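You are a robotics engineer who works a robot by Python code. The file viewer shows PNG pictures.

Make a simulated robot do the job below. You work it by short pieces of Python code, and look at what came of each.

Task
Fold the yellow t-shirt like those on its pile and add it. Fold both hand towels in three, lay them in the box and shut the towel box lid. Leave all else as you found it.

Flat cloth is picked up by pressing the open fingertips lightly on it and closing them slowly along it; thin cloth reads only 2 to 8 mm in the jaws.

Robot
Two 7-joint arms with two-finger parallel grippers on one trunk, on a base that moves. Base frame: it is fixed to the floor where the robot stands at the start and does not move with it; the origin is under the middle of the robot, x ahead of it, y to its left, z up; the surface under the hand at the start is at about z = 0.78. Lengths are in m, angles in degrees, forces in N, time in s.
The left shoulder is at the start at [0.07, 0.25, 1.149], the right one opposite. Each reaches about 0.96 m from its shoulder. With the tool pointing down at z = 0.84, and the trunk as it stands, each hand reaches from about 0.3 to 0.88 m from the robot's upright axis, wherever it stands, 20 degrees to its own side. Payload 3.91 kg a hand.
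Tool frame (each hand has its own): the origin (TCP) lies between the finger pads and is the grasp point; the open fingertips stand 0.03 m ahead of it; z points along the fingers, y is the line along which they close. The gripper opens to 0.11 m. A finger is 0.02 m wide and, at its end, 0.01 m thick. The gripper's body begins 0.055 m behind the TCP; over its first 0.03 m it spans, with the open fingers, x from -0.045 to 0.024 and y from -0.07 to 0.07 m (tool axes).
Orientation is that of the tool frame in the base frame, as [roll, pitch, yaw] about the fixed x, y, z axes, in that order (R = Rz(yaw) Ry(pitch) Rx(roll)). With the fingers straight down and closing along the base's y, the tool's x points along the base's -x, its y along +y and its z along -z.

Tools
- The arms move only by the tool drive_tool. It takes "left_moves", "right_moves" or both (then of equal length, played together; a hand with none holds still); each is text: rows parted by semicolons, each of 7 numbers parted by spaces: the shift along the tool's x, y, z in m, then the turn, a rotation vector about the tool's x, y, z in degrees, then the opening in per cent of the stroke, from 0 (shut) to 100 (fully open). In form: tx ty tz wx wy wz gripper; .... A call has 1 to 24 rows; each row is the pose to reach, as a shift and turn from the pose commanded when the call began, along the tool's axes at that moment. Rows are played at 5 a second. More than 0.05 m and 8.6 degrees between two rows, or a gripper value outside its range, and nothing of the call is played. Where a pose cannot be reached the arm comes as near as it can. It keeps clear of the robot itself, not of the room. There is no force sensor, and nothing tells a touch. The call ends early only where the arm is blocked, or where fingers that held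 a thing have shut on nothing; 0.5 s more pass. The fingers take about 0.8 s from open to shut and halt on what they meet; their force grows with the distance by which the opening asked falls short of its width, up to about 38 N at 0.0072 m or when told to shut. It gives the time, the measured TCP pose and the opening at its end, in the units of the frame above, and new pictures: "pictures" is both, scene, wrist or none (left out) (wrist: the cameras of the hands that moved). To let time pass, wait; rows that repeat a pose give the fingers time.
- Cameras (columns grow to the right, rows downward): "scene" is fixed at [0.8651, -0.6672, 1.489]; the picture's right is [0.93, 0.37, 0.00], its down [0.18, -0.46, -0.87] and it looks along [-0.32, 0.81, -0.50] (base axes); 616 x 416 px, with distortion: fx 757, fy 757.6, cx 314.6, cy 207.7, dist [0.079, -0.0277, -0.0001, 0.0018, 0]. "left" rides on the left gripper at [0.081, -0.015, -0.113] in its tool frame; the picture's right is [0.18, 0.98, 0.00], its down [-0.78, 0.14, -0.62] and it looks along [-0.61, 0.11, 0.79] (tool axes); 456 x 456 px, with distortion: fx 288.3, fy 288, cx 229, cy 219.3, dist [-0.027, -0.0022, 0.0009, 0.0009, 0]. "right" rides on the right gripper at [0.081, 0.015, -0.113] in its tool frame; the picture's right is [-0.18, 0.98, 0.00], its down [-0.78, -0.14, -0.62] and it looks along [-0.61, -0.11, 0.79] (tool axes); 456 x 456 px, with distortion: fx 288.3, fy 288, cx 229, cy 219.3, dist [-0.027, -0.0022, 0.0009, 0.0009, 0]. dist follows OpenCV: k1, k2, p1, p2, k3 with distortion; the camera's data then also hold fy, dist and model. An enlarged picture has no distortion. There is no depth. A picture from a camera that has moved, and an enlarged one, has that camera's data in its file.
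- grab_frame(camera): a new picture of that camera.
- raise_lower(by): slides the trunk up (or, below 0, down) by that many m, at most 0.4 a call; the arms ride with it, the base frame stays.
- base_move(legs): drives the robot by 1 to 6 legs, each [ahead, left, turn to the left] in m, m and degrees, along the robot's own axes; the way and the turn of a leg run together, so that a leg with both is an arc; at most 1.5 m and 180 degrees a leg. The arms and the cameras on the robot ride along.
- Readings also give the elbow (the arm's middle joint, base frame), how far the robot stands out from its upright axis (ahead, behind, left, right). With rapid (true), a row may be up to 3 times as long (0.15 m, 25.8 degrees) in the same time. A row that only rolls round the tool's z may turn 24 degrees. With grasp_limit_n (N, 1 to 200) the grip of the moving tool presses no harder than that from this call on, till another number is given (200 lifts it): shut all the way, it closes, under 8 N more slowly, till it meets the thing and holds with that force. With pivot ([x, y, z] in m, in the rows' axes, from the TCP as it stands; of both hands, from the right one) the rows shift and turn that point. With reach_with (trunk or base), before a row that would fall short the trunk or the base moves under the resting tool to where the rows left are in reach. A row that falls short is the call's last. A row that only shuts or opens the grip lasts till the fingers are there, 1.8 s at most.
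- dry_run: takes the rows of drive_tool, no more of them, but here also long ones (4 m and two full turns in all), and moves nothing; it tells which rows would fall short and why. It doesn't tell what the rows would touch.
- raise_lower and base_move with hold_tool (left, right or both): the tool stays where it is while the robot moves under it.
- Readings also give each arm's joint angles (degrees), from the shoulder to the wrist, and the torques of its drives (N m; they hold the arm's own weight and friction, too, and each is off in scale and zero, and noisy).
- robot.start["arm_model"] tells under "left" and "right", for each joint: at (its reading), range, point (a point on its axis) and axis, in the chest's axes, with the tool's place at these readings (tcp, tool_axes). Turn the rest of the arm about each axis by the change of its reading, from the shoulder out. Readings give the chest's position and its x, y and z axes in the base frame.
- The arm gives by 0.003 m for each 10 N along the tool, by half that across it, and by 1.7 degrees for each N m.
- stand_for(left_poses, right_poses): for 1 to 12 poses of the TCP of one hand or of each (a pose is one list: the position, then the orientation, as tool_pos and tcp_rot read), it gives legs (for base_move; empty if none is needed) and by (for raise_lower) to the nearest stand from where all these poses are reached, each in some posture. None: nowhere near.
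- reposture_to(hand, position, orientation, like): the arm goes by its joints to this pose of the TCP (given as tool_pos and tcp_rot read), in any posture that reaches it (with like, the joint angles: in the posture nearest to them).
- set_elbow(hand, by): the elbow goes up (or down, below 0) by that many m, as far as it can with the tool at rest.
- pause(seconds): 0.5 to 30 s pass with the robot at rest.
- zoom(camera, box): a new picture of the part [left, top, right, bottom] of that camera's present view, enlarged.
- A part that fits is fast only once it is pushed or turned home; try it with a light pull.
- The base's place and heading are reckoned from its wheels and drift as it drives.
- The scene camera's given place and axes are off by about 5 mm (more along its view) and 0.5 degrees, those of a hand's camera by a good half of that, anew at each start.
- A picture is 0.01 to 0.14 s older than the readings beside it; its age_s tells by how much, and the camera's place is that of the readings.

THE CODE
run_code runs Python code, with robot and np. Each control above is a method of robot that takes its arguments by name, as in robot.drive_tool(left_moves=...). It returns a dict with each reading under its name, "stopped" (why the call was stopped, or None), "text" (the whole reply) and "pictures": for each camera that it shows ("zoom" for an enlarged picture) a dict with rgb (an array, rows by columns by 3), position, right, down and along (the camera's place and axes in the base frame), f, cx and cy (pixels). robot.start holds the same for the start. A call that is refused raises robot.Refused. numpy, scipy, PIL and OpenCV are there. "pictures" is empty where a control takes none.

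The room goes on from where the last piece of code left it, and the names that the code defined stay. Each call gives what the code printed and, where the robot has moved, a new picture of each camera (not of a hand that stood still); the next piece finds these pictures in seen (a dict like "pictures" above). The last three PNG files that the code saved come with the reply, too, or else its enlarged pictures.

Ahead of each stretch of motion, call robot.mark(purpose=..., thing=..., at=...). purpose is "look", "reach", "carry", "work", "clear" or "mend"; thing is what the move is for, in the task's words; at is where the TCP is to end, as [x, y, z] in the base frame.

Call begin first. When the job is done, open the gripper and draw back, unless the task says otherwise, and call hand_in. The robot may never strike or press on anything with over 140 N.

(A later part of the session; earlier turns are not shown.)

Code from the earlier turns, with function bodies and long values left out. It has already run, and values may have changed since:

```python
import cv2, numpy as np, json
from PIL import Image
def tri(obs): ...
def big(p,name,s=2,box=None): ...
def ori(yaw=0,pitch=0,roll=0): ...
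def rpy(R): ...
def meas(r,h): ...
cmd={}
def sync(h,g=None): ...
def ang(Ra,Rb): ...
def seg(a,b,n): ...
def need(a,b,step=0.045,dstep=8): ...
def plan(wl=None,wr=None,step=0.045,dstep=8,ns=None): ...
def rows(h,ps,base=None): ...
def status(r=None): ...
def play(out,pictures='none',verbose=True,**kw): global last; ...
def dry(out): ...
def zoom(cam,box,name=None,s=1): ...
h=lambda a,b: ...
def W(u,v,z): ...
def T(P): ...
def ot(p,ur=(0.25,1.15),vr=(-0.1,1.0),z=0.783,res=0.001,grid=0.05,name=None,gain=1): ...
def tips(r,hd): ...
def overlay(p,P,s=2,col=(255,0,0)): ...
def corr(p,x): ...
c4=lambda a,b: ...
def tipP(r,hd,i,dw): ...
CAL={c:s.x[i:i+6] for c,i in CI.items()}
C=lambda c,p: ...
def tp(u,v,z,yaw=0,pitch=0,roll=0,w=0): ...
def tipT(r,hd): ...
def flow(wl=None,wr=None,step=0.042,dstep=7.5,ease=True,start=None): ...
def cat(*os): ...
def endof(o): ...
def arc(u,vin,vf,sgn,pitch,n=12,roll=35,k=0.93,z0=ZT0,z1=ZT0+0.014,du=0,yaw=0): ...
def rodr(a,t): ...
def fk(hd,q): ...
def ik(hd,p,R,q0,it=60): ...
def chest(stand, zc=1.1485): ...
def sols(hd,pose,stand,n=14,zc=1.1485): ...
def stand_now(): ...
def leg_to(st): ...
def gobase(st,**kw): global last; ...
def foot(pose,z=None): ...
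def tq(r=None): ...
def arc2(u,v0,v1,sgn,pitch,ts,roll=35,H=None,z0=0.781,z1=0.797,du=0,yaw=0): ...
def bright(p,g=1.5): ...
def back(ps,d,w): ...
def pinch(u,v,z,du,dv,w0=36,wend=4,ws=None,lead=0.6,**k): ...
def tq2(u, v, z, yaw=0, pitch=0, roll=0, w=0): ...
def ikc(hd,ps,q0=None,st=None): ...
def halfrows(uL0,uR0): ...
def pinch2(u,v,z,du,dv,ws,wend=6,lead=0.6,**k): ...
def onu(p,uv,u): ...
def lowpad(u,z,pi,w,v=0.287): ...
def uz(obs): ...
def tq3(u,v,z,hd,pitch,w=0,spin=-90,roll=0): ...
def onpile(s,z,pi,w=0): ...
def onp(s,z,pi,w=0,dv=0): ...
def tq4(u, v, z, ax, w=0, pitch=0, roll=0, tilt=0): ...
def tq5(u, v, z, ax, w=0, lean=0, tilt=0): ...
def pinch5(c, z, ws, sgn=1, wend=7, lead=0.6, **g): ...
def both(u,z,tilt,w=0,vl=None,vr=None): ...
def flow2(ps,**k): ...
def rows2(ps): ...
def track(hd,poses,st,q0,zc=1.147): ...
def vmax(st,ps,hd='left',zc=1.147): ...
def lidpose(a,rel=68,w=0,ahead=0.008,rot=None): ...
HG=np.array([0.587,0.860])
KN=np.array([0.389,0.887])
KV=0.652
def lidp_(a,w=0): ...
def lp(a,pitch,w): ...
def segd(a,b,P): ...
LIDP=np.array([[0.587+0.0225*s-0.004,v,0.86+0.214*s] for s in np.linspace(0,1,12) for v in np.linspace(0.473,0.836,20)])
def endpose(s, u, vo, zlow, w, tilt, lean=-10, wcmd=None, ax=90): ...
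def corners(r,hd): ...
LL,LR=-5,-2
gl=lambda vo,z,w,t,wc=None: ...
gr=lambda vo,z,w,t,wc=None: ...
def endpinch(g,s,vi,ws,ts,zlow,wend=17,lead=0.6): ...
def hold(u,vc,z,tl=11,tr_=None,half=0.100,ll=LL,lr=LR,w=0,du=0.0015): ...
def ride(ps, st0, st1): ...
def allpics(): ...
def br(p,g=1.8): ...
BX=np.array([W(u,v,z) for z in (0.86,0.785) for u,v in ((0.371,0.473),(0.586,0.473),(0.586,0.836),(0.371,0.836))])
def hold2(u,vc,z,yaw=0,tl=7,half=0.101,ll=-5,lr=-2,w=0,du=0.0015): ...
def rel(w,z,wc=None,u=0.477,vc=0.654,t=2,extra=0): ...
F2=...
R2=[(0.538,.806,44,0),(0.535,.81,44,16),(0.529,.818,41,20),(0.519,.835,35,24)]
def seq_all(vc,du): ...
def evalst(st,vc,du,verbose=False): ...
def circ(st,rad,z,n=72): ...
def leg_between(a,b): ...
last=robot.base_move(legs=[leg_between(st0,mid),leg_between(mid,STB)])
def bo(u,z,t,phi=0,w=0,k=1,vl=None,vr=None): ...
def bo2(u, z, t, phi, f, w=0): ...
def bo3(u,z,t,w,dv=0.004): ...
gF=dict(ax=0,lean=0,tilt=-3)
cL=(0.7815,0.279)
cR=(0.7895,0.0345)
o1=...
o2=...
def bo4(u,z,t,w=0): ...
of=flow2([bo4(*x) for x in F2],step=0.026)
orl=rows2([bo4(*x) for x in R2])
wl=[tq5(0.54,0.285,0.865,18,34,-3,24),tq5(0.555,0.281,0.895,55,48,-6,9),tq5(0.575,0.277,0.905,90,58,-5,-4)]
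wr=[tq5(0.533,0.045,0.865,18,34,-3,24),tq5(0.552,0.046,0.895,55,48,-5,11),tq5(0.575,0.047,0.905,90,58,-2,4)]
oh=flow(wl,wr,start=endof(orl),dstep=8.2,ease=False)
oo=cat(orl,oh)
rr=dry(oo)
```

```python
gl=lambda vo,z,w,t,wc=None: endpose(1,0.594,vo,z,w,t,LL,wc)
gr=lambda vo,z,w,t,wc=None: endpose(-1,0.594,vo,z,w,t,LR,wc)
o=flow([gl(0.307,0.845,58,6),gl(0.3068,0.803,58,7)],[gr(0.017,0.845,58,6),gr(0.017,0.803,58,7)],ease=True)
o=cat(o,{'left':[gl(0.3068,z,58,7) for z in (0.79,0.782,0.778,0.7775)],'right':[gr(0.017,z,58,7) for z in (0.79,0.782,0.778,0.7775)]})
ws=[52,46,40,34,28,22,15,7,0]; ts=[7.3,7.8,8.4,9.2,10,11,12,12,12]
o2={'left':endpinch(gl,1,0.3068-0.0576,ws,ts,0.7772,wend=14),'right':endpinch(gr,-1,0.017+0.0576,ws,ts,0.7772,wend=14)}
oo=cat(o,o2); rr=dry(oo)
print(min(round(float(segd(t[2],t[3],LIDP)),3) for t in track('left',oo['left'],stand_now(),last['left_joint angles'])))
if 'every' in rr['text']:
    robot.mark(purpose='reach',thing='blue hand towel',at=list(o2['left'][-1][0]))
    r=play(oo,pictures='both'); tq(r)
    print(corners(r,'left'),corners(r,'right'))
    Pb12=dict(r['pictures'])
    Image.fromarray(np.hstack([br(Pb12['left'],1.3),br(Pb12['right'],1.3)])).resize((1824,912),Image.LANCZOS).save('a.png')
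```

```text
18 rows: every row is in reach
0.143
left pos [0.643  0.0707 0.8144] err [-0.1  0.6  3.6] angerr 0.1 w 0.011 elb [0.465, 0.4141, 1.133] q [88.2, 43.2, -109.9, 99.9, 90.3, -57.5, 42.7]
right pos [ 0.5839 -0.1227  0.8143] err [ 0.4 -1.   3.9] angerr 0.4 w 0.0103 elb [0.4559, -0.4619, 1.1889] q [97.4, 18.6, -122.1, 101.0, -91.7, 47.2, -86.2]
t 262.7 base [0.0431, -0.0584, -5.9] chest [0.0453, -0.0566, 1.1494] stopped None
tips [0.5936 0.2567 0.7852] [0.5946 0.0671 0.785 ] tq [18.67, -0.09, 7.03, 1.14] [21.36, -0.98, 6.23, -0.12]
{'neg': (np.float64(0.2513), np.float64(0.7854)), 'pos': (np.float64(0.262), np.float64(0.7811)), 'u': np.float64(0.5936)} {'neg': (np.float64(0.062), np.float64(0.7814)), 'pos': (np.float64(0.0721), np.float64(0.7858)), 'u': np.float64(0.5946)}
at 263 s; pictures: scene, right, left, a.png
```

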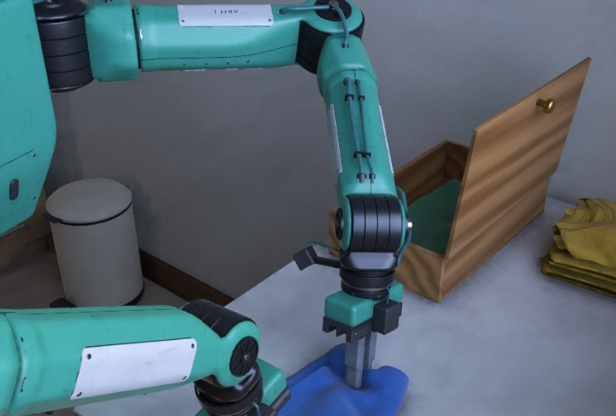

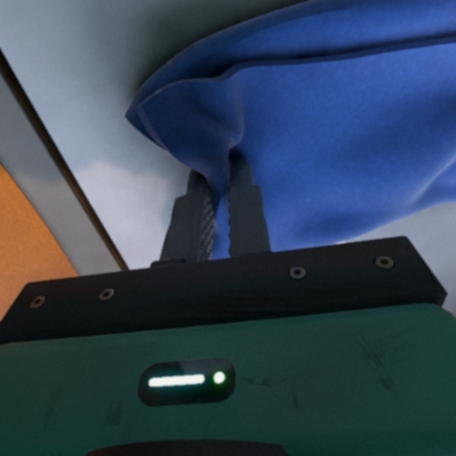

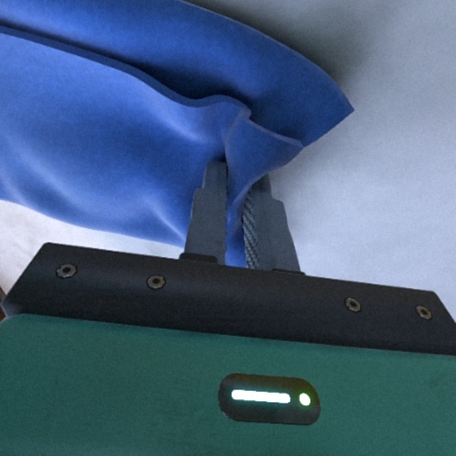

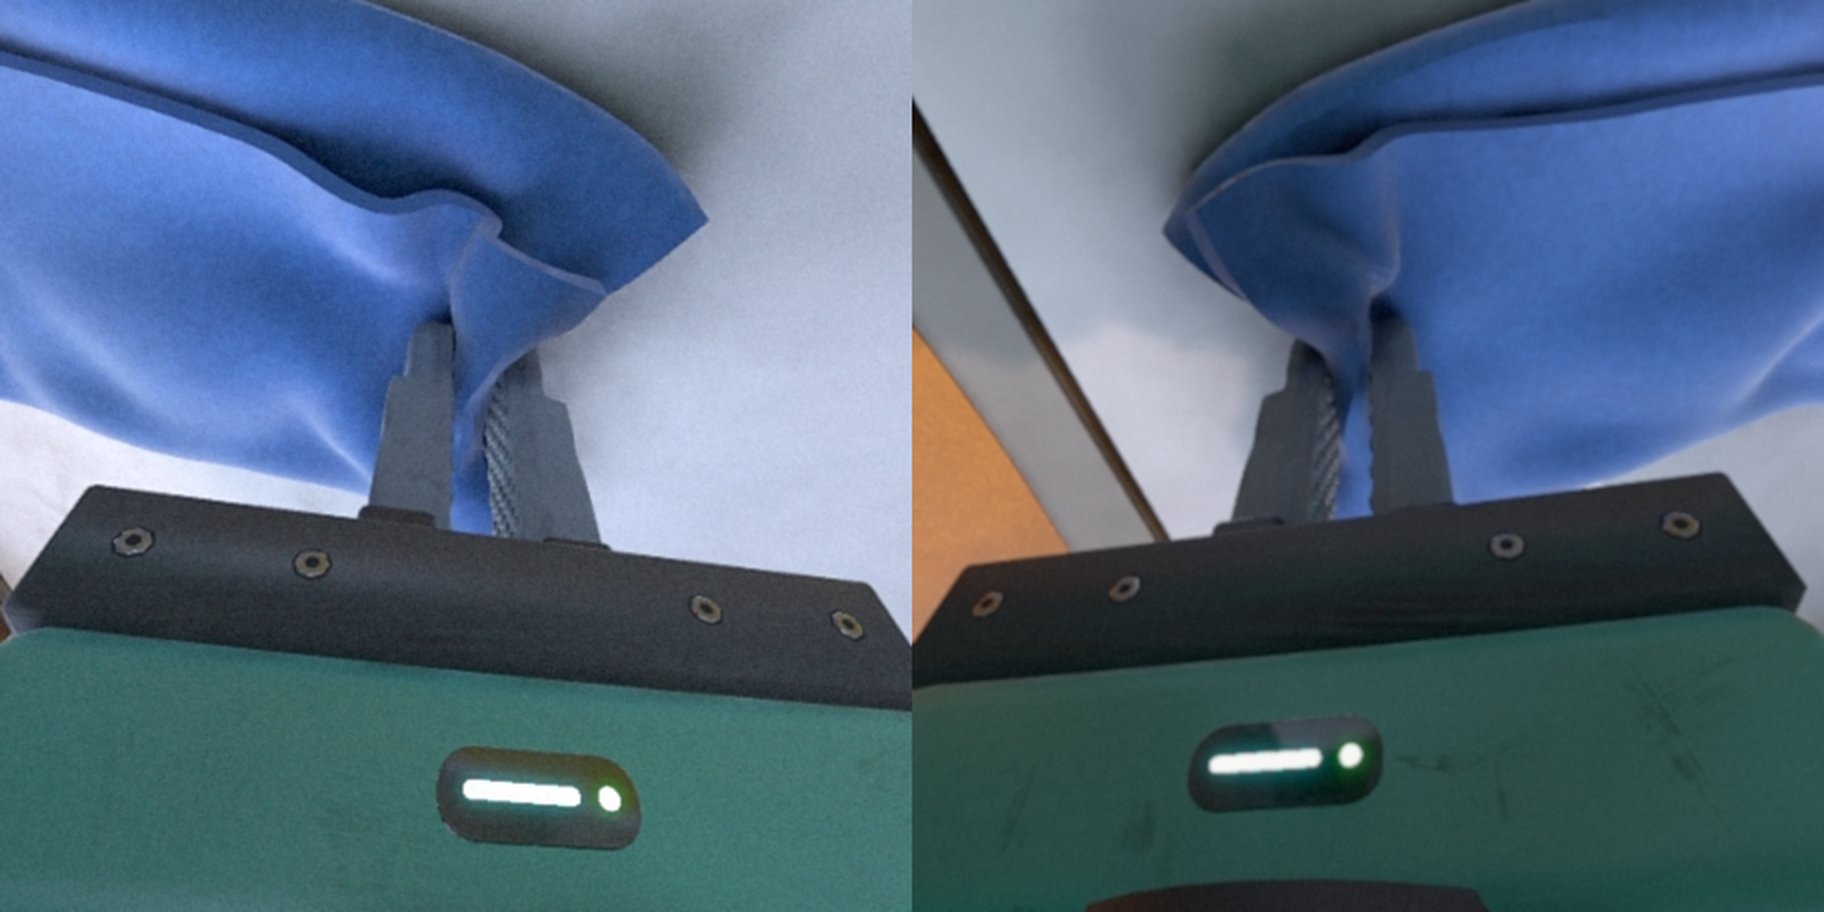

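```python
o=flow2([hold2(0.594,0.162,0.80,0,12,half=0.095,du=0),hold2(0.584,0.162,0.85,0,10,half=0.0965,du=0),hold2(0.55,0.162,0.915,0,8,half=0.098,du=0),hold2(0.505,0.162,0.957,0,7,half=0.099,du=0)],step=0.027)
rr=dry(o)
if 'every' in rr['text']:
    robot.mark(purpose='carry',thing='blue hand towel',at=list(W(0.478,0.754,0.845)))
    r=play(o,pictures='both'); tq(r)
    Pb13=dict(r['pictures'])
    Image.fromarray(np.hstack([br(Pb13['left'],1.3),br(Pb13['right'],1.3)])).resize((1824,912),Image.LANCZOS).save('a.png')
    zoom('scene',[120,180,420,400],'z.png',1.5)
```

```text
9 rows: every row is in reach
left pos [0.5588 0.0998 0.9872] err [-0.3  0.4  0.5] angerr 0.2 w 0.0103 elb [0.4099, 0.469, 1.218] q [107.3, 53.5, -105.9, 121.1, 97.8, -74.4, 53.5]
right pos [ 0.4984 -0.0971  0.9862] err [ 0.3 -0.4 -0.6] angerr 0.6 w 0.0099 elb [0.422, -0.461, 1.3089] q [115.9, 19.2, -112.4, 116.7, -77.0, 61.1, -77.1]
t 265.2 base [0.0431, -0.0584, -5.9] chest [0.0465, -0.0566, 1.148] stopped None
tips [0.5046 0.2612 0.9575] [0.5054 0.063  0.9565] tq [18.73, -2.2, 9.61, -1.64] [21.22, 0.71, 8.82, -1.74]
at 265 s; pictures: scene, right, left, a.png, z.png
```

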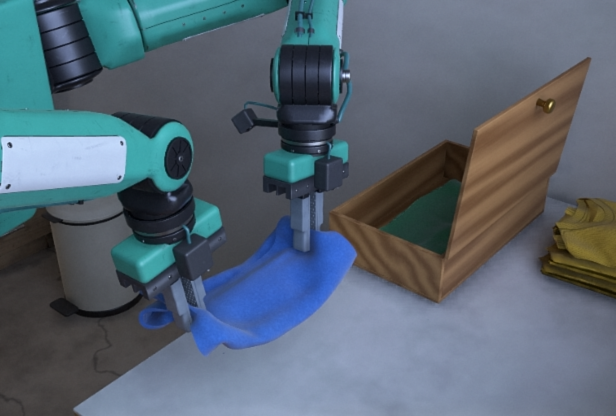

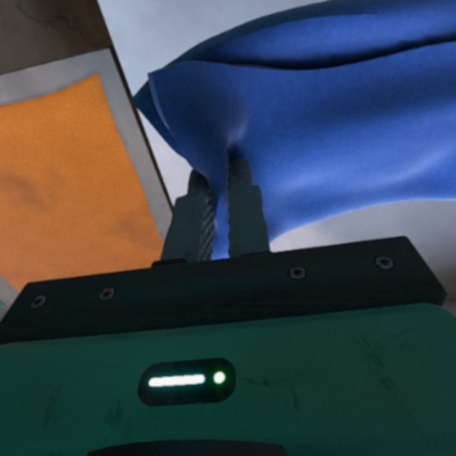

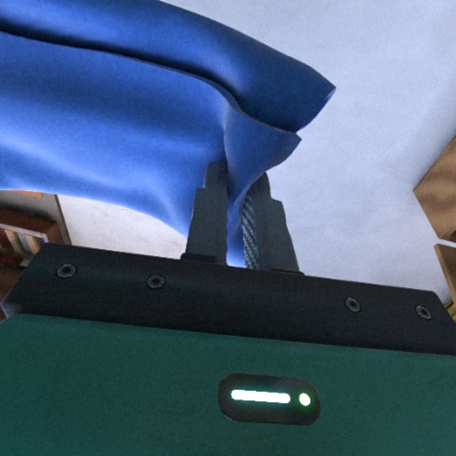

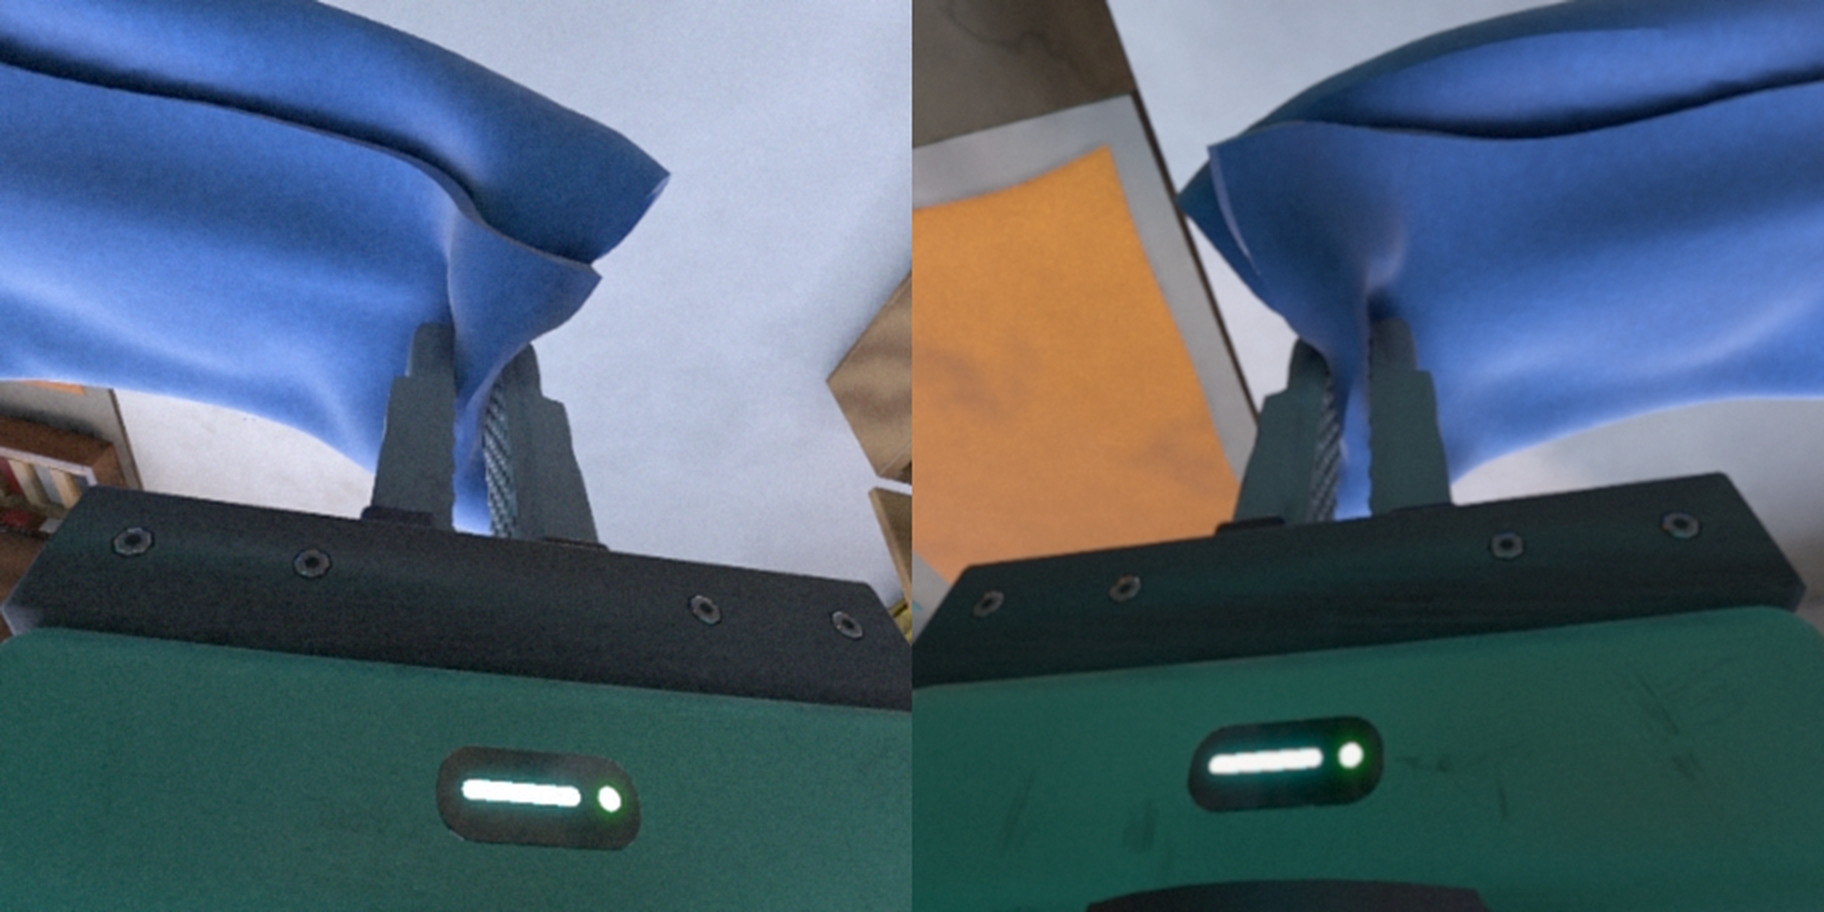

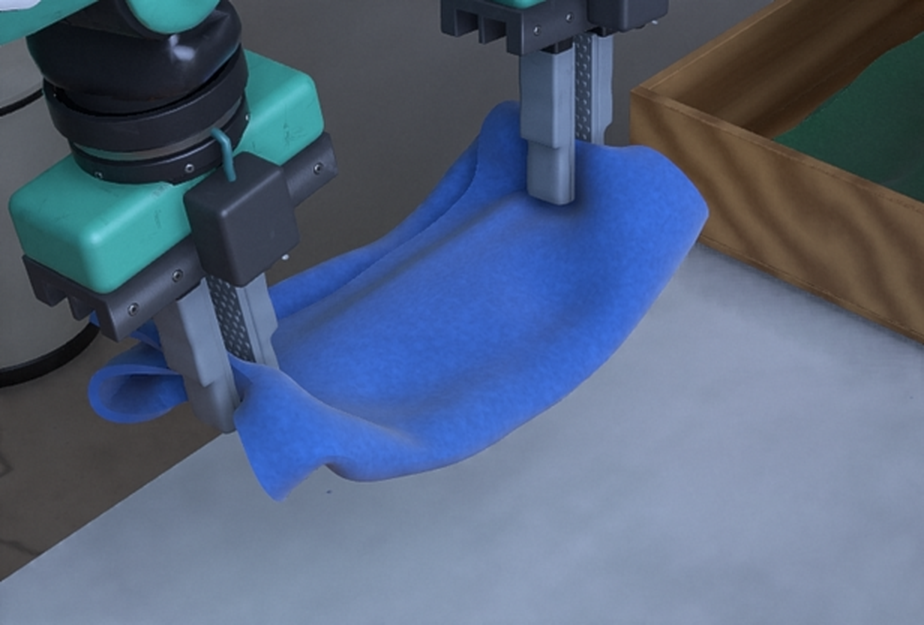

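```python
st0=stand_now(); STX=np.array([0.072,0.128,26]); mid=np.array([0.056,0.062,20.5])
def lidp2(a,w=0,rel=80): return lidpose(a,rot=min(16,rel-a),w=w,ahead=0.007)
for a,(q,e,el,wr) in zip((96,85,70,50,30,10,0),track('left',[lidp2(a) for a in (96,85,70,50,30,10,0)],STX,[109,56,-115,90,102,-76,3])): print(a,q.round(0),round(float(e),4),el.round(3))
for f in (0,0.5,1):
    ps=ride(cmd['left'],st0,st0+(STX-st0)*f); print(T(ps[0]).round(3))
last=robot.base_move(legs=[leg_between(st0,mid),leg_between(mid,STX)])
for hd in ('left','right'): sync(hd,0)
status(); tq(); print(stand_now())
Lp=robot.grab_frame(camera='left')['pictures']['left']; Rp=robot.grab_frame(camera='right')['pictures']['right']
Image.fromarray(np.hstack([overlay(C('left',Lp),BX),overlay(C('right',Rp),BX)])).save('a.png')
```

```text
96 [ 107.   16. -114.   44.  115. -105.   -1.] 0.0 [0.324 0.627 1.256]
85 [ 112.   29. -112.   68.  113.  -93.    9.] 0.0 [0.247 0.689 1.279]
70 [ 117.   45. -112.   92.  106.  -78.   17.] 0.0 [0.148 0.741 1.276]
50 [ 118.   57. -114.  108.   99.  -71.   22.] 0.0003 [0.07  0.766 1.253]
30 [ 117.   65. -117.  117.   93.  -69.   24.] 0.0001 [0.023 0.774 1.226]
10 [ 113.   69. -121.  121.   85.  -64.   26.] 0.0001 [-0.002  0.778  1.201]
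0 [ 110.   70. -123.  122.   81.  -60.   27.] 0.0 [-0.004  0.779  1.191]
[0.502 0.265 0.987]
[0.468 0.402 0.987]
[0.427 0.535 0.987]
left pos [0.5665 0.3783 0.9872] err [0. 0. 0.] angerr 0.0 w 0.0087 elb [0.332, 0.7, 1.219] q [107.3, 53.3, -105.9, 121.1, 97.6, -74.5, 53.6]
right pos [0.5564 0.1732 0.9875] err [0. 0. 0.] angerr 0.0 w 0.0099 elb [0.5732, -0.1961, 1.3101] q [116.0, 18.9, -112.3, 116.5, -76.6, 61.6, -77.1]
t 267.8 base [0.1035, 0.0982, 8.4] chest [0.1084, 0.1008, 1.148] stopped None
tips [0.4281 0.5298 0.9575] [0.4775 0.338  0.9577] tq [18.54, -2.24, 9.0, -2.34] [22.01, 0.66, 8.88, -2.1]
[ 0.0687  0.125  26.1   ]
at 268 s; pictures: scene, right, left, a.png
```

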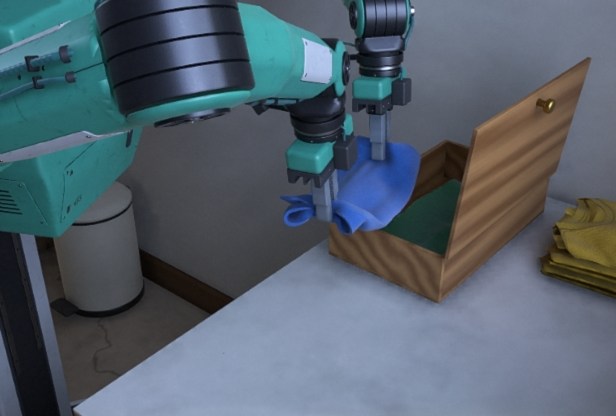

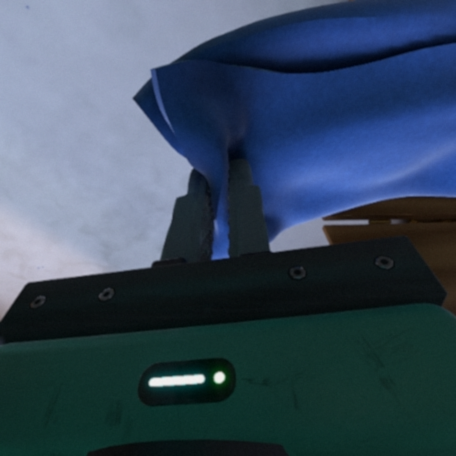

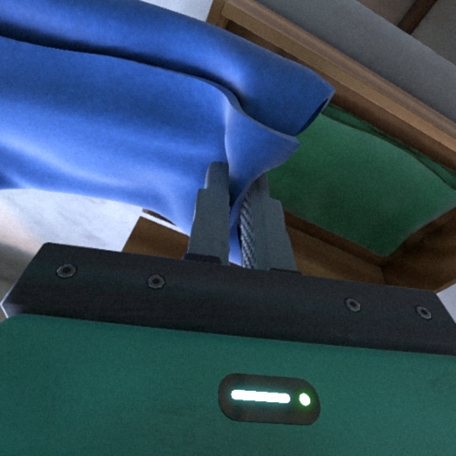

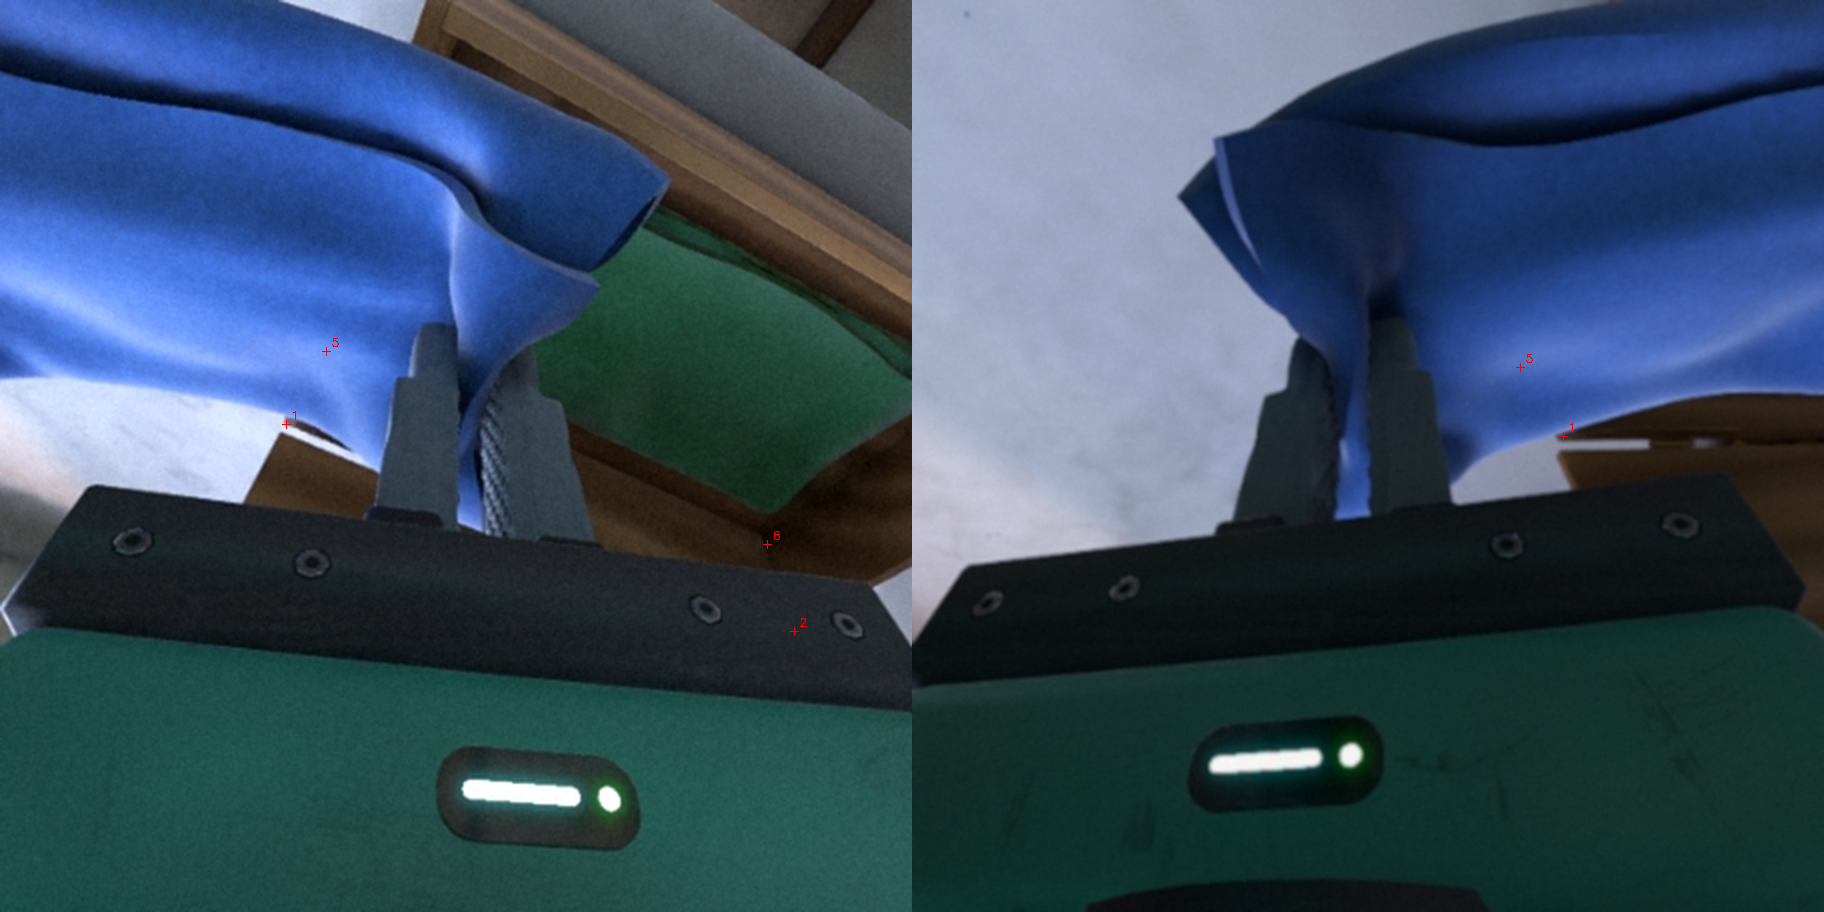

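```python
H=dict(half=0.099,du=0)
way=[hold2(0.468,0.55,0.96,6,5,ll=-6,lr=-4,**H),hold2(0.478,0.62,0.955,1,4,ll=-6,lr=-4,**H),hold2(0.486,0.650,0.93,0,3,ll=-6,lr=-5,**H),hold2(0.488,0.654,0.875,0,2,ll=-5,lr=-5,**H)]
oc=flow2(way,step=0.036,ease=True)
o2=cat(oc,rows2([hold2(u,0.654,z,0,2,ll=-5,lr=-4,**H) for u,z in ((0.487,0.858),(0.484,0.842),(0.481,0.828),(0.478,0.818),(0.477,0.812))]))
rr=dry(o2)
if 'every' in rr['text']:
    r=play(o2,pictures='both'); tq(r)
    Image.fromarray(np.hstack([br(r['pictures']['left'],1.5),br(r['pictures']['right'],1.5)])).resize((1824,912),Image.LANCZOS).save('a.png')
    z=zoom('scene',[300,100,580,310]); Image.fromarray(br(z,1.5)).resize((924,693)).save('z.png')
```

```text
15 rows: every row is in reach
left pos [0.6814 0.5738 0.8423] err [ 0.2 -0.3  0.4] angerr 0.3 w 0.0084 elb [0.3341, 0.706, 1.15] q [92.8, 54.5, -110.6, 87.6, 93.6, -66.5, 5.8]
right pos [0.6217 0.3847 0.8421] err [0.9 1.4 0.2] angerr 0.4 w 0.0095 elb [0.5669, 0.044, 1.186] q [97.6, -15.7, -118.5, 68.9, -75.9, 64.0, -73.3]
t 271.2 base [0.1035, 0.098, 8.3] chest [0.1087, 0.1025, 1.1448] stopped None
tips [0.4773 0.7529 0.8124] [0.4775 0.5565 0.8122] tq [20.42, -0.32, 8.13, -0.77] [23.53, 1.21, 7.68, -2.08]
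at 273 s; pictures: scene, right, left, a.png, z.png
```

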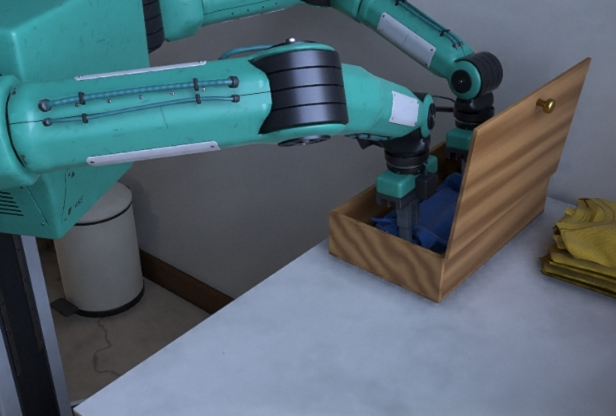

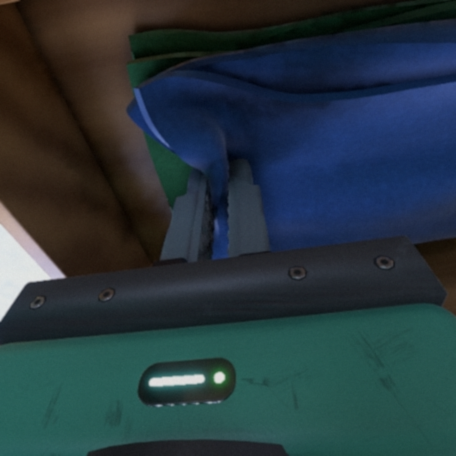

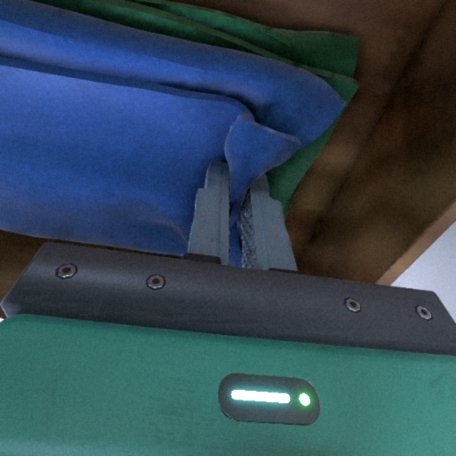

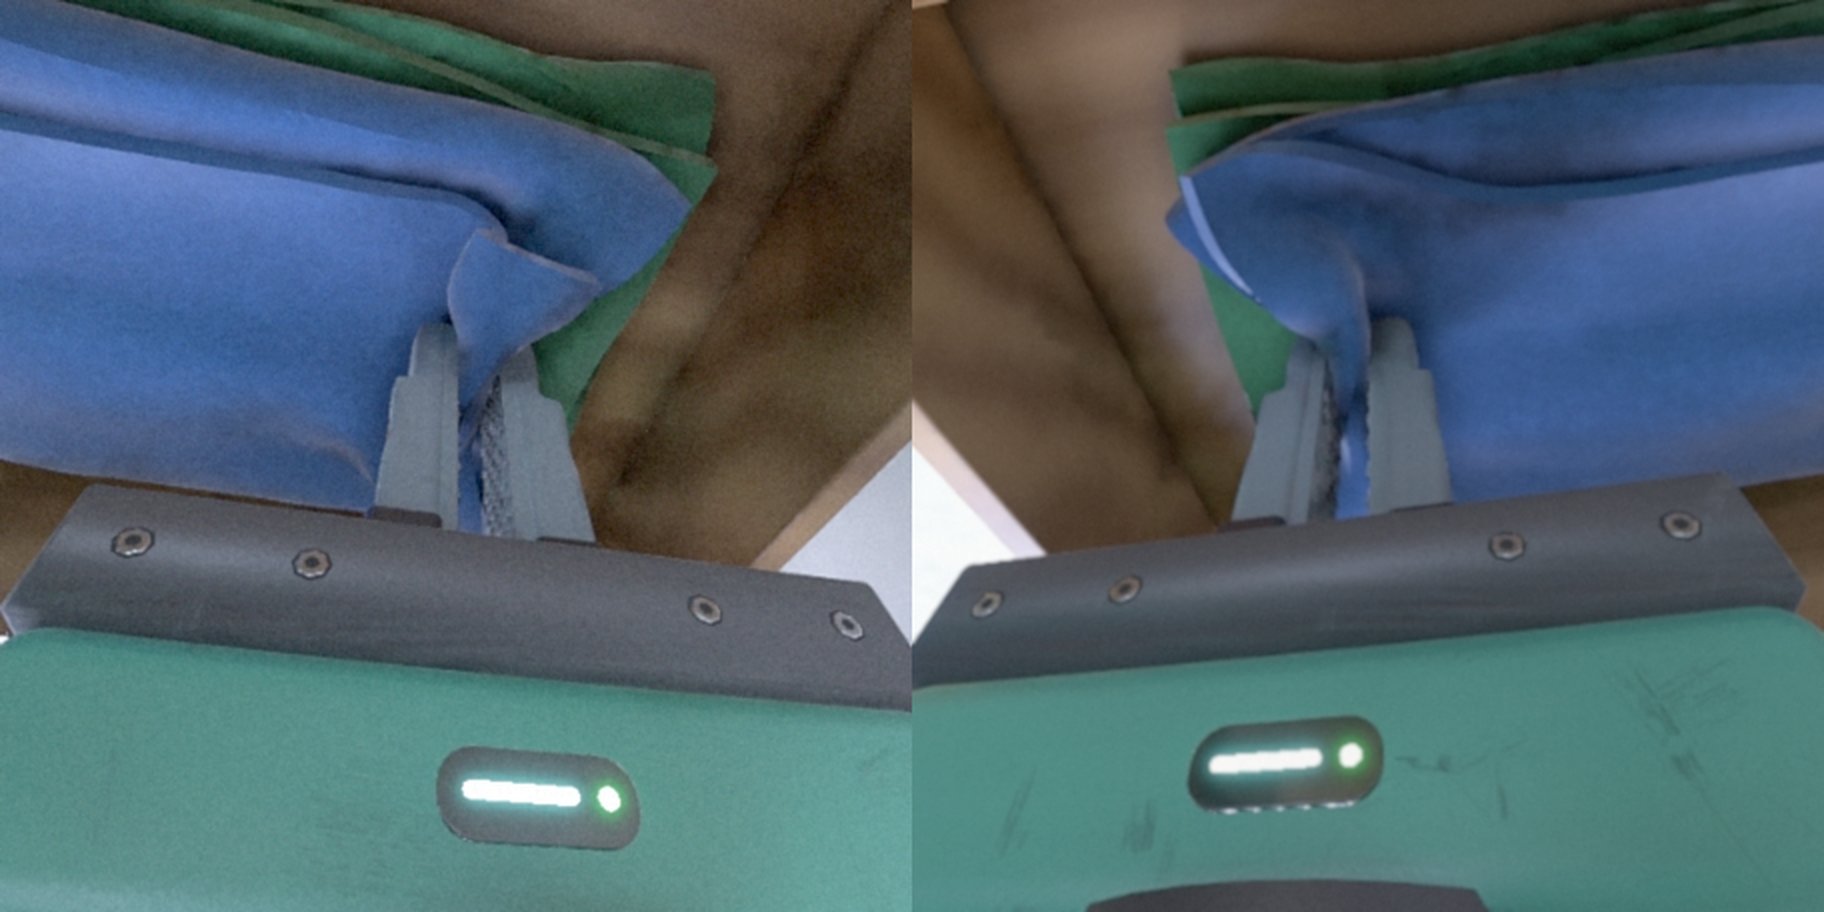

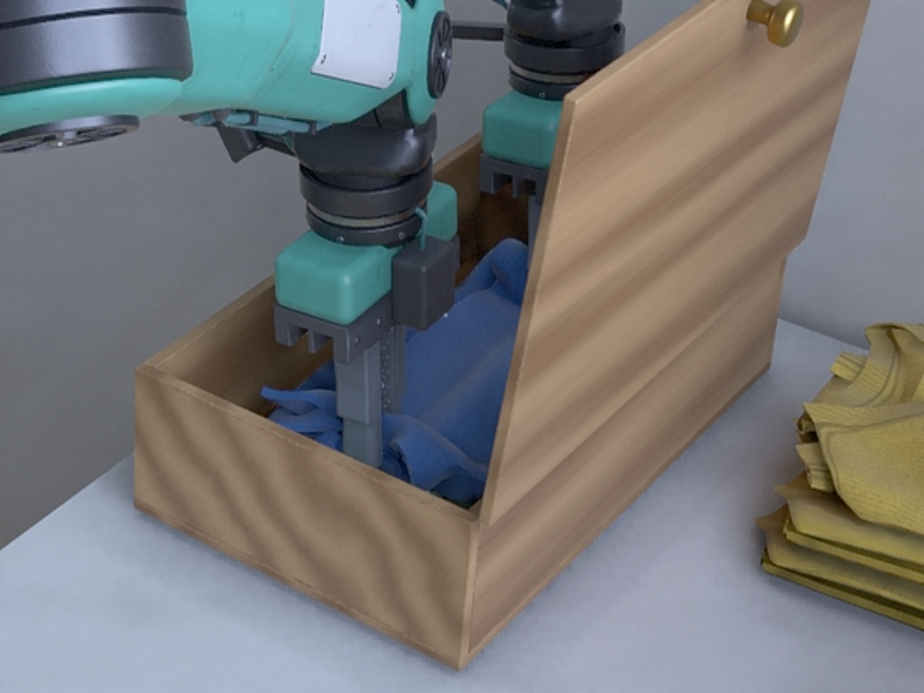

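```python
def rel(w,z,wc=None,u=0.477,vc=0.654,t=2):
    return hold2(u,vc,z,0,t,half=0.099+(w-9)/2000,ll=-5,lr=-4,w=w if wc is None else wc,du=0)
o=rows2([rel(14,0.812,18),rel(26,0.812,31),rel(39,0.8125,44),rel(49,0.814,49),rel(49,0.821),rel(49,0.838)])
o=cat(o,flow2([rel(49,0.88),hold2(0.466,0.652,0.95,0,2,half=0.117,ll=-5,lr=-4,w=48,du=0)],start=endof(o),step=0.04,ease=False))
rr=dry(o)
if 'every' in rr['text']:
    robot.mark(purpose='clear',thing='blue hand towel',at=list(o['left'][-1][0]))
    r=play(o,pictures='both'); tq(r)
    Pb14=dict(r['pictures'])
    Image.fromarray(np.hstack([br(r['pictures']['left'],1.5),br(r['pictures']['right'],1.5)])).resize((1824,912),Image.LANCZOS).save('a.png')
    z=zoom('scene',[300,100,580,310]); Image.fromarray(br(z,1.5)).resize((924,693)).save('z.png')
```

```text
9 rows: every row is in reach
left pos [0.6753 0.5931 0.9793] err [-0.3  0.4 -0.6] angerr 0.2 w 0.0494 elb [0.3058, 0.717, 1.1968] q [103.8, 58.1, -106.2, 89.2, 99.0, -80.5, 3.2]
right pos [0.6039 0.3685 0.9796] err [-0.4  0.9 -0.3] angerr 0.3 w 0.0486 elb [0.5661, 0.006, 1.268] q [108.7, -10.1, -108.7, 77.6, -71.2, 73.1, -71.1]
t 275.3 base [0.1035, 0.098, 8.4] chest [0.1086, 0.1027, 1.148] stopped None
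tips [0.4656 0.7692 0.9494] [0.4654 0.5356 0.9497] tq [20.61, -3.53, 10.43, -0.58] [24.32, 3.22, 9.44, -3.49]
at 275 s; pictures: scene, right, left, a.png, z.png
```

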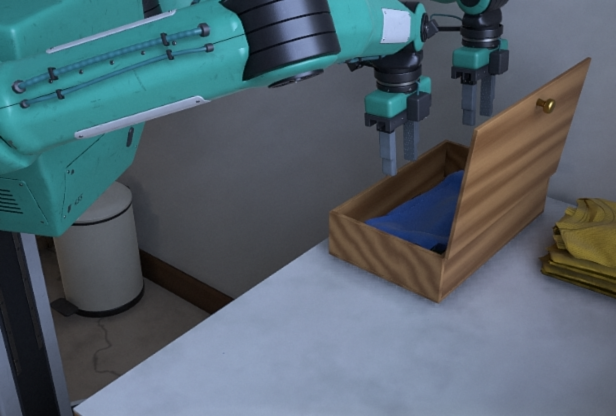

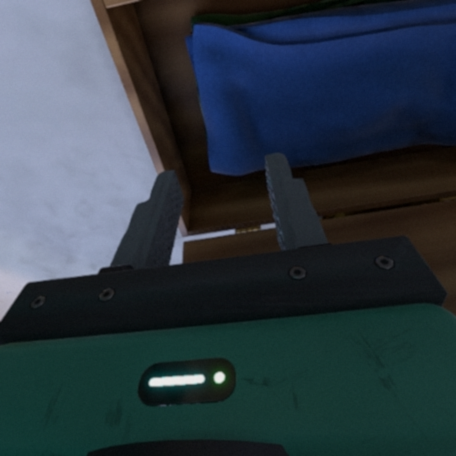

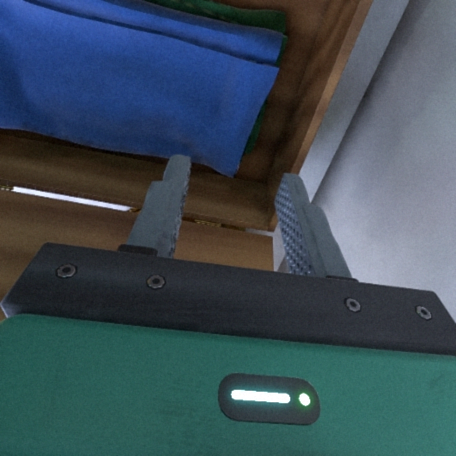

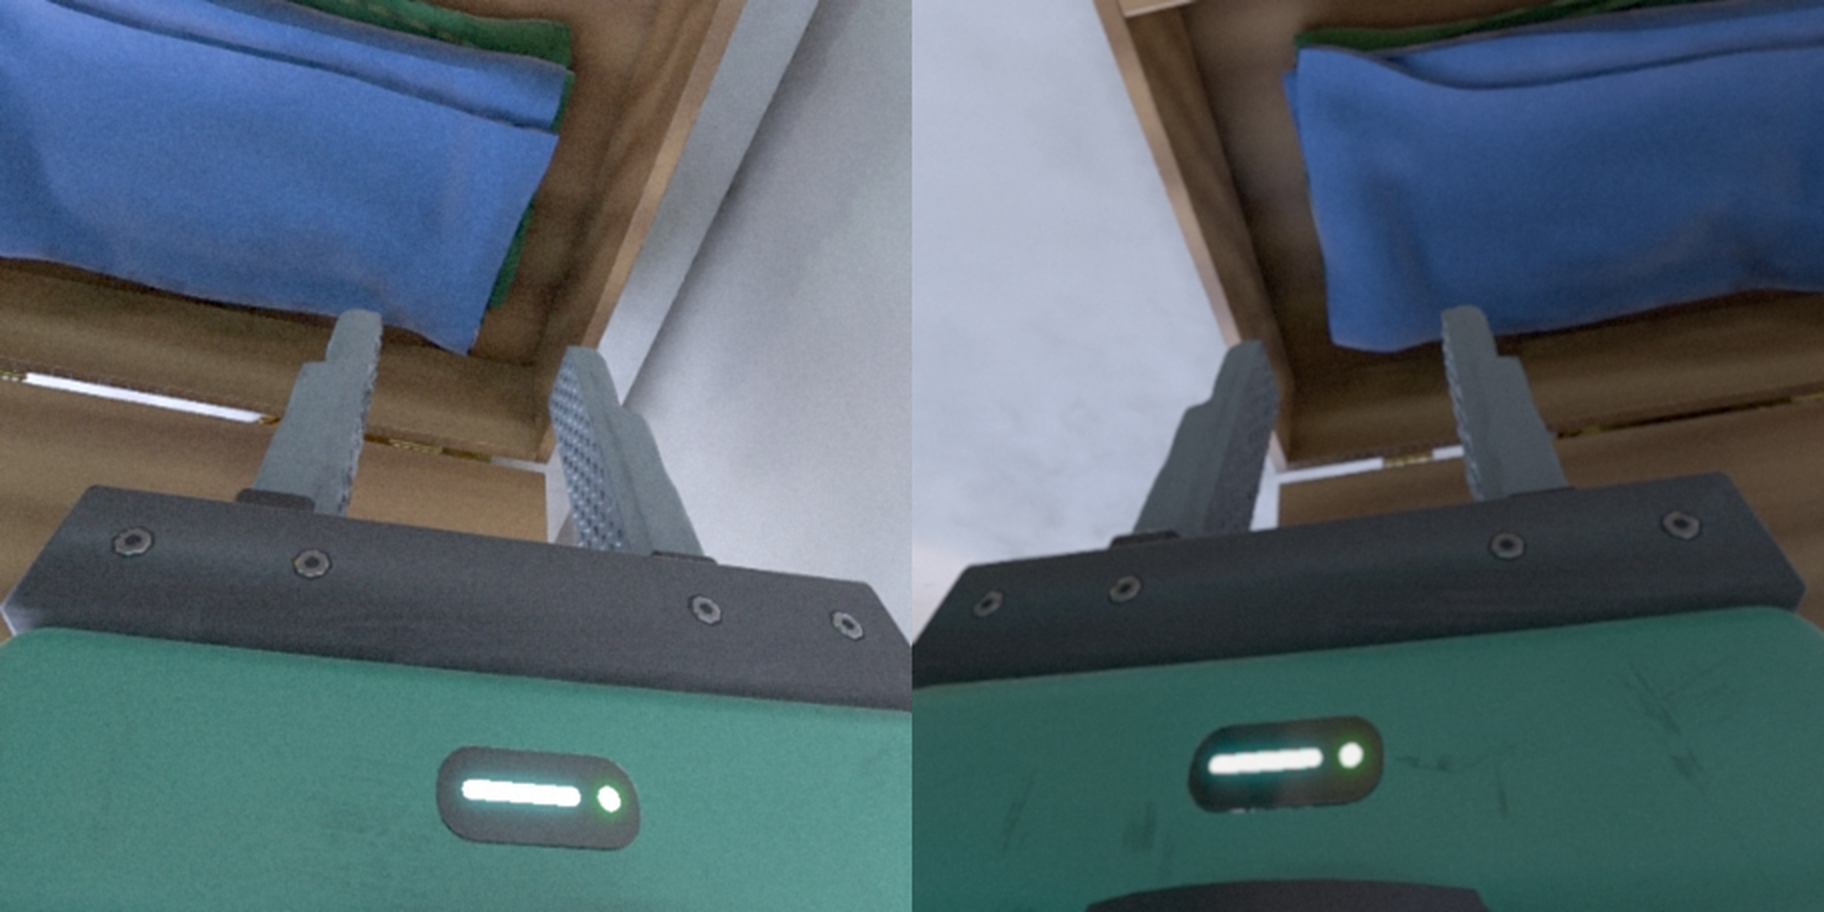

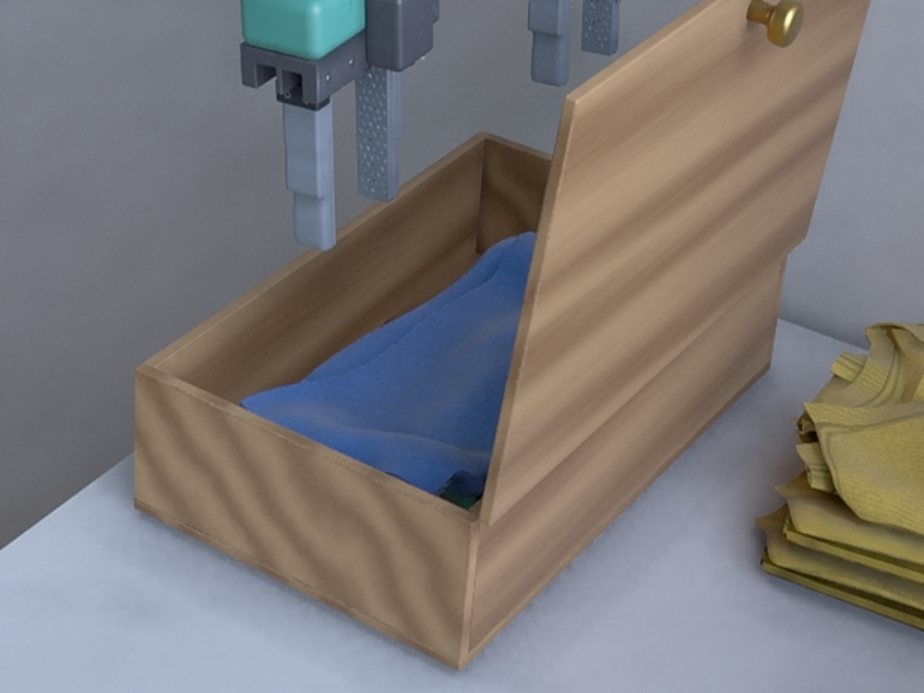

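```python
zz=C('scene',z) if 'scene' in CAL else z
X,res=tri([(zz,(241/1.5*z['rgb'].shape[1]/616,402/693*z['rgb'].shape[0])),(C('right',Pb14['right']),h(388,47))]); print('top corner',T(X).round(3),res, z['rgb'].shape)
kn=lidp2(96,46); hv=back(kn,0.055,46); print(T(kn[0]+0.03*kn[1][:,2]),T(hv[0]+0.03*hv[1][:,2]))
wl=[tq2(0.49,0.735,1.04,0,1,0,48),tq2(0.555,0.685,1.112,0,-7,0,46),tq2(0.625,0.657,1.118,0,-14,0,46),hv]
wr=[tq5(0.458,0.45,0.975,90,50,-5,2),tq5(0.46,0.35,0.985,92,55,-5,1),tq5(0.47,0.27,0.985,96,60,-5,0),tq5(0.475,0.245,0.985,98,60,-5,0)]
o=flow(wl,wr); rr=dry(o)
for ps,(q,e,el,wr_) in zip(o['left'],track('left',o['left'],stand_now(),last['left_joint angles'])): print(T(ps[0]+0.03*ps[1][:,2]).round(3),q.round(0),el.round(3))
if 'every' in rr['text']:
    robot.mark(purpose='reach',thing='towel box lid',at=list(kn[0]))
    r=play(o,pictures='both'); tq(r)
    Pk=dict(r['pictures'])
    KP=lambda a: W(*(lambda k:(k[0],KV,k[1]))(HG+np.array([(KN-HG)[0]*np.cos(np.radians(a))+(KN-HG)[1]*np.sin(np.radians(a)),-(KN-HG)[0]*np.sin(np.radians(a))+(KN-HG)[1]*np.cos(np.radians(a))])))
    Image.fromarray(overlay(C('left',Pk['left']),np.array([KP(96)]))).save('l.png')
    big(Pk['scene'],'s.png',2)
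```

```text
top corner [0.404 0.529 0.827] [0.0001, 0.0001] (417, 616, 3)
[0.6326 0.652  1.0474] [0.6478 0.652  1.1002]
9 rows: every row is in reach
[0.468 0.763 0.969] [ 105.   57. -106.   88.  100.  -83.    3.] [0.082 0.77  1.204]
[0.477 0.75  1.007] [ 108.   55. -105.   87.  101.  -88.    5.] [0.097 0.765 1.221]
[0.491 0.734 1.041] [ 110.   51. -104.   85.  103.  -92.    6.] [0.118 0.757 1.238]
[0.508 0.717 1.073] [ 112.   46. -104.   80.  105.  -97.    7.] [0.148 0.743 1.256]
[0.532 0.699 1.1  ] [ 113.   40. -103.   74.  107. -101.    7.] [0.183 0.724 1.271]
[0.562 0.681 1.113] [ 113.   32. -104.   65.  109. -105.    6.] [0.226 0.697 1.279]
[0.598 0.666 1.117] [ 111.   24. -104.   53.  109. -109.    2.] [0.274 0.661 1.279]
[0.634 0.655 1.114] [ 109.   13. -108.   36.  111. -112.   -5.] [0.327 0.607 1.273]
[0.648 0.652 1.1  ] [ 108.    8. -113.   28.  114. -112.   -9.] [0.348 0.581 1.263]
left pos [0.8239 0.4214 1.1283] err [ 0.7 -0.3 -0.8] angerr 0.2 w 0.0464 elb [0.5061, 0.4631, 1.2601] q [107.0, 9.8, -106.3, 31.7, 108.2, -113.1, -5.8]
right pos [0.5249 0.0909 1.0142] err [ 0.5  1.5 -0.7] angerr 0.3 w 0.0597 elb [0.547, -0.252, 1.3351] q [121.8, 26.9, -112.1, 127.8, -75.7, 70.2, -68.3]
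t 278.2 base [0.1035, 0.098, 8.3] chest [0.1097, 0.1004, 1.1486] stopped None
tips [0.6485 0.652  1.0995] [0.4749 0.2466 0.9843] tq [29.78, 0.47, 4.49, -2.94] [19.26, -0.24, 8.01, -2.28]
at 278 s; pictures: scene, right, left, l.png, s.png
```

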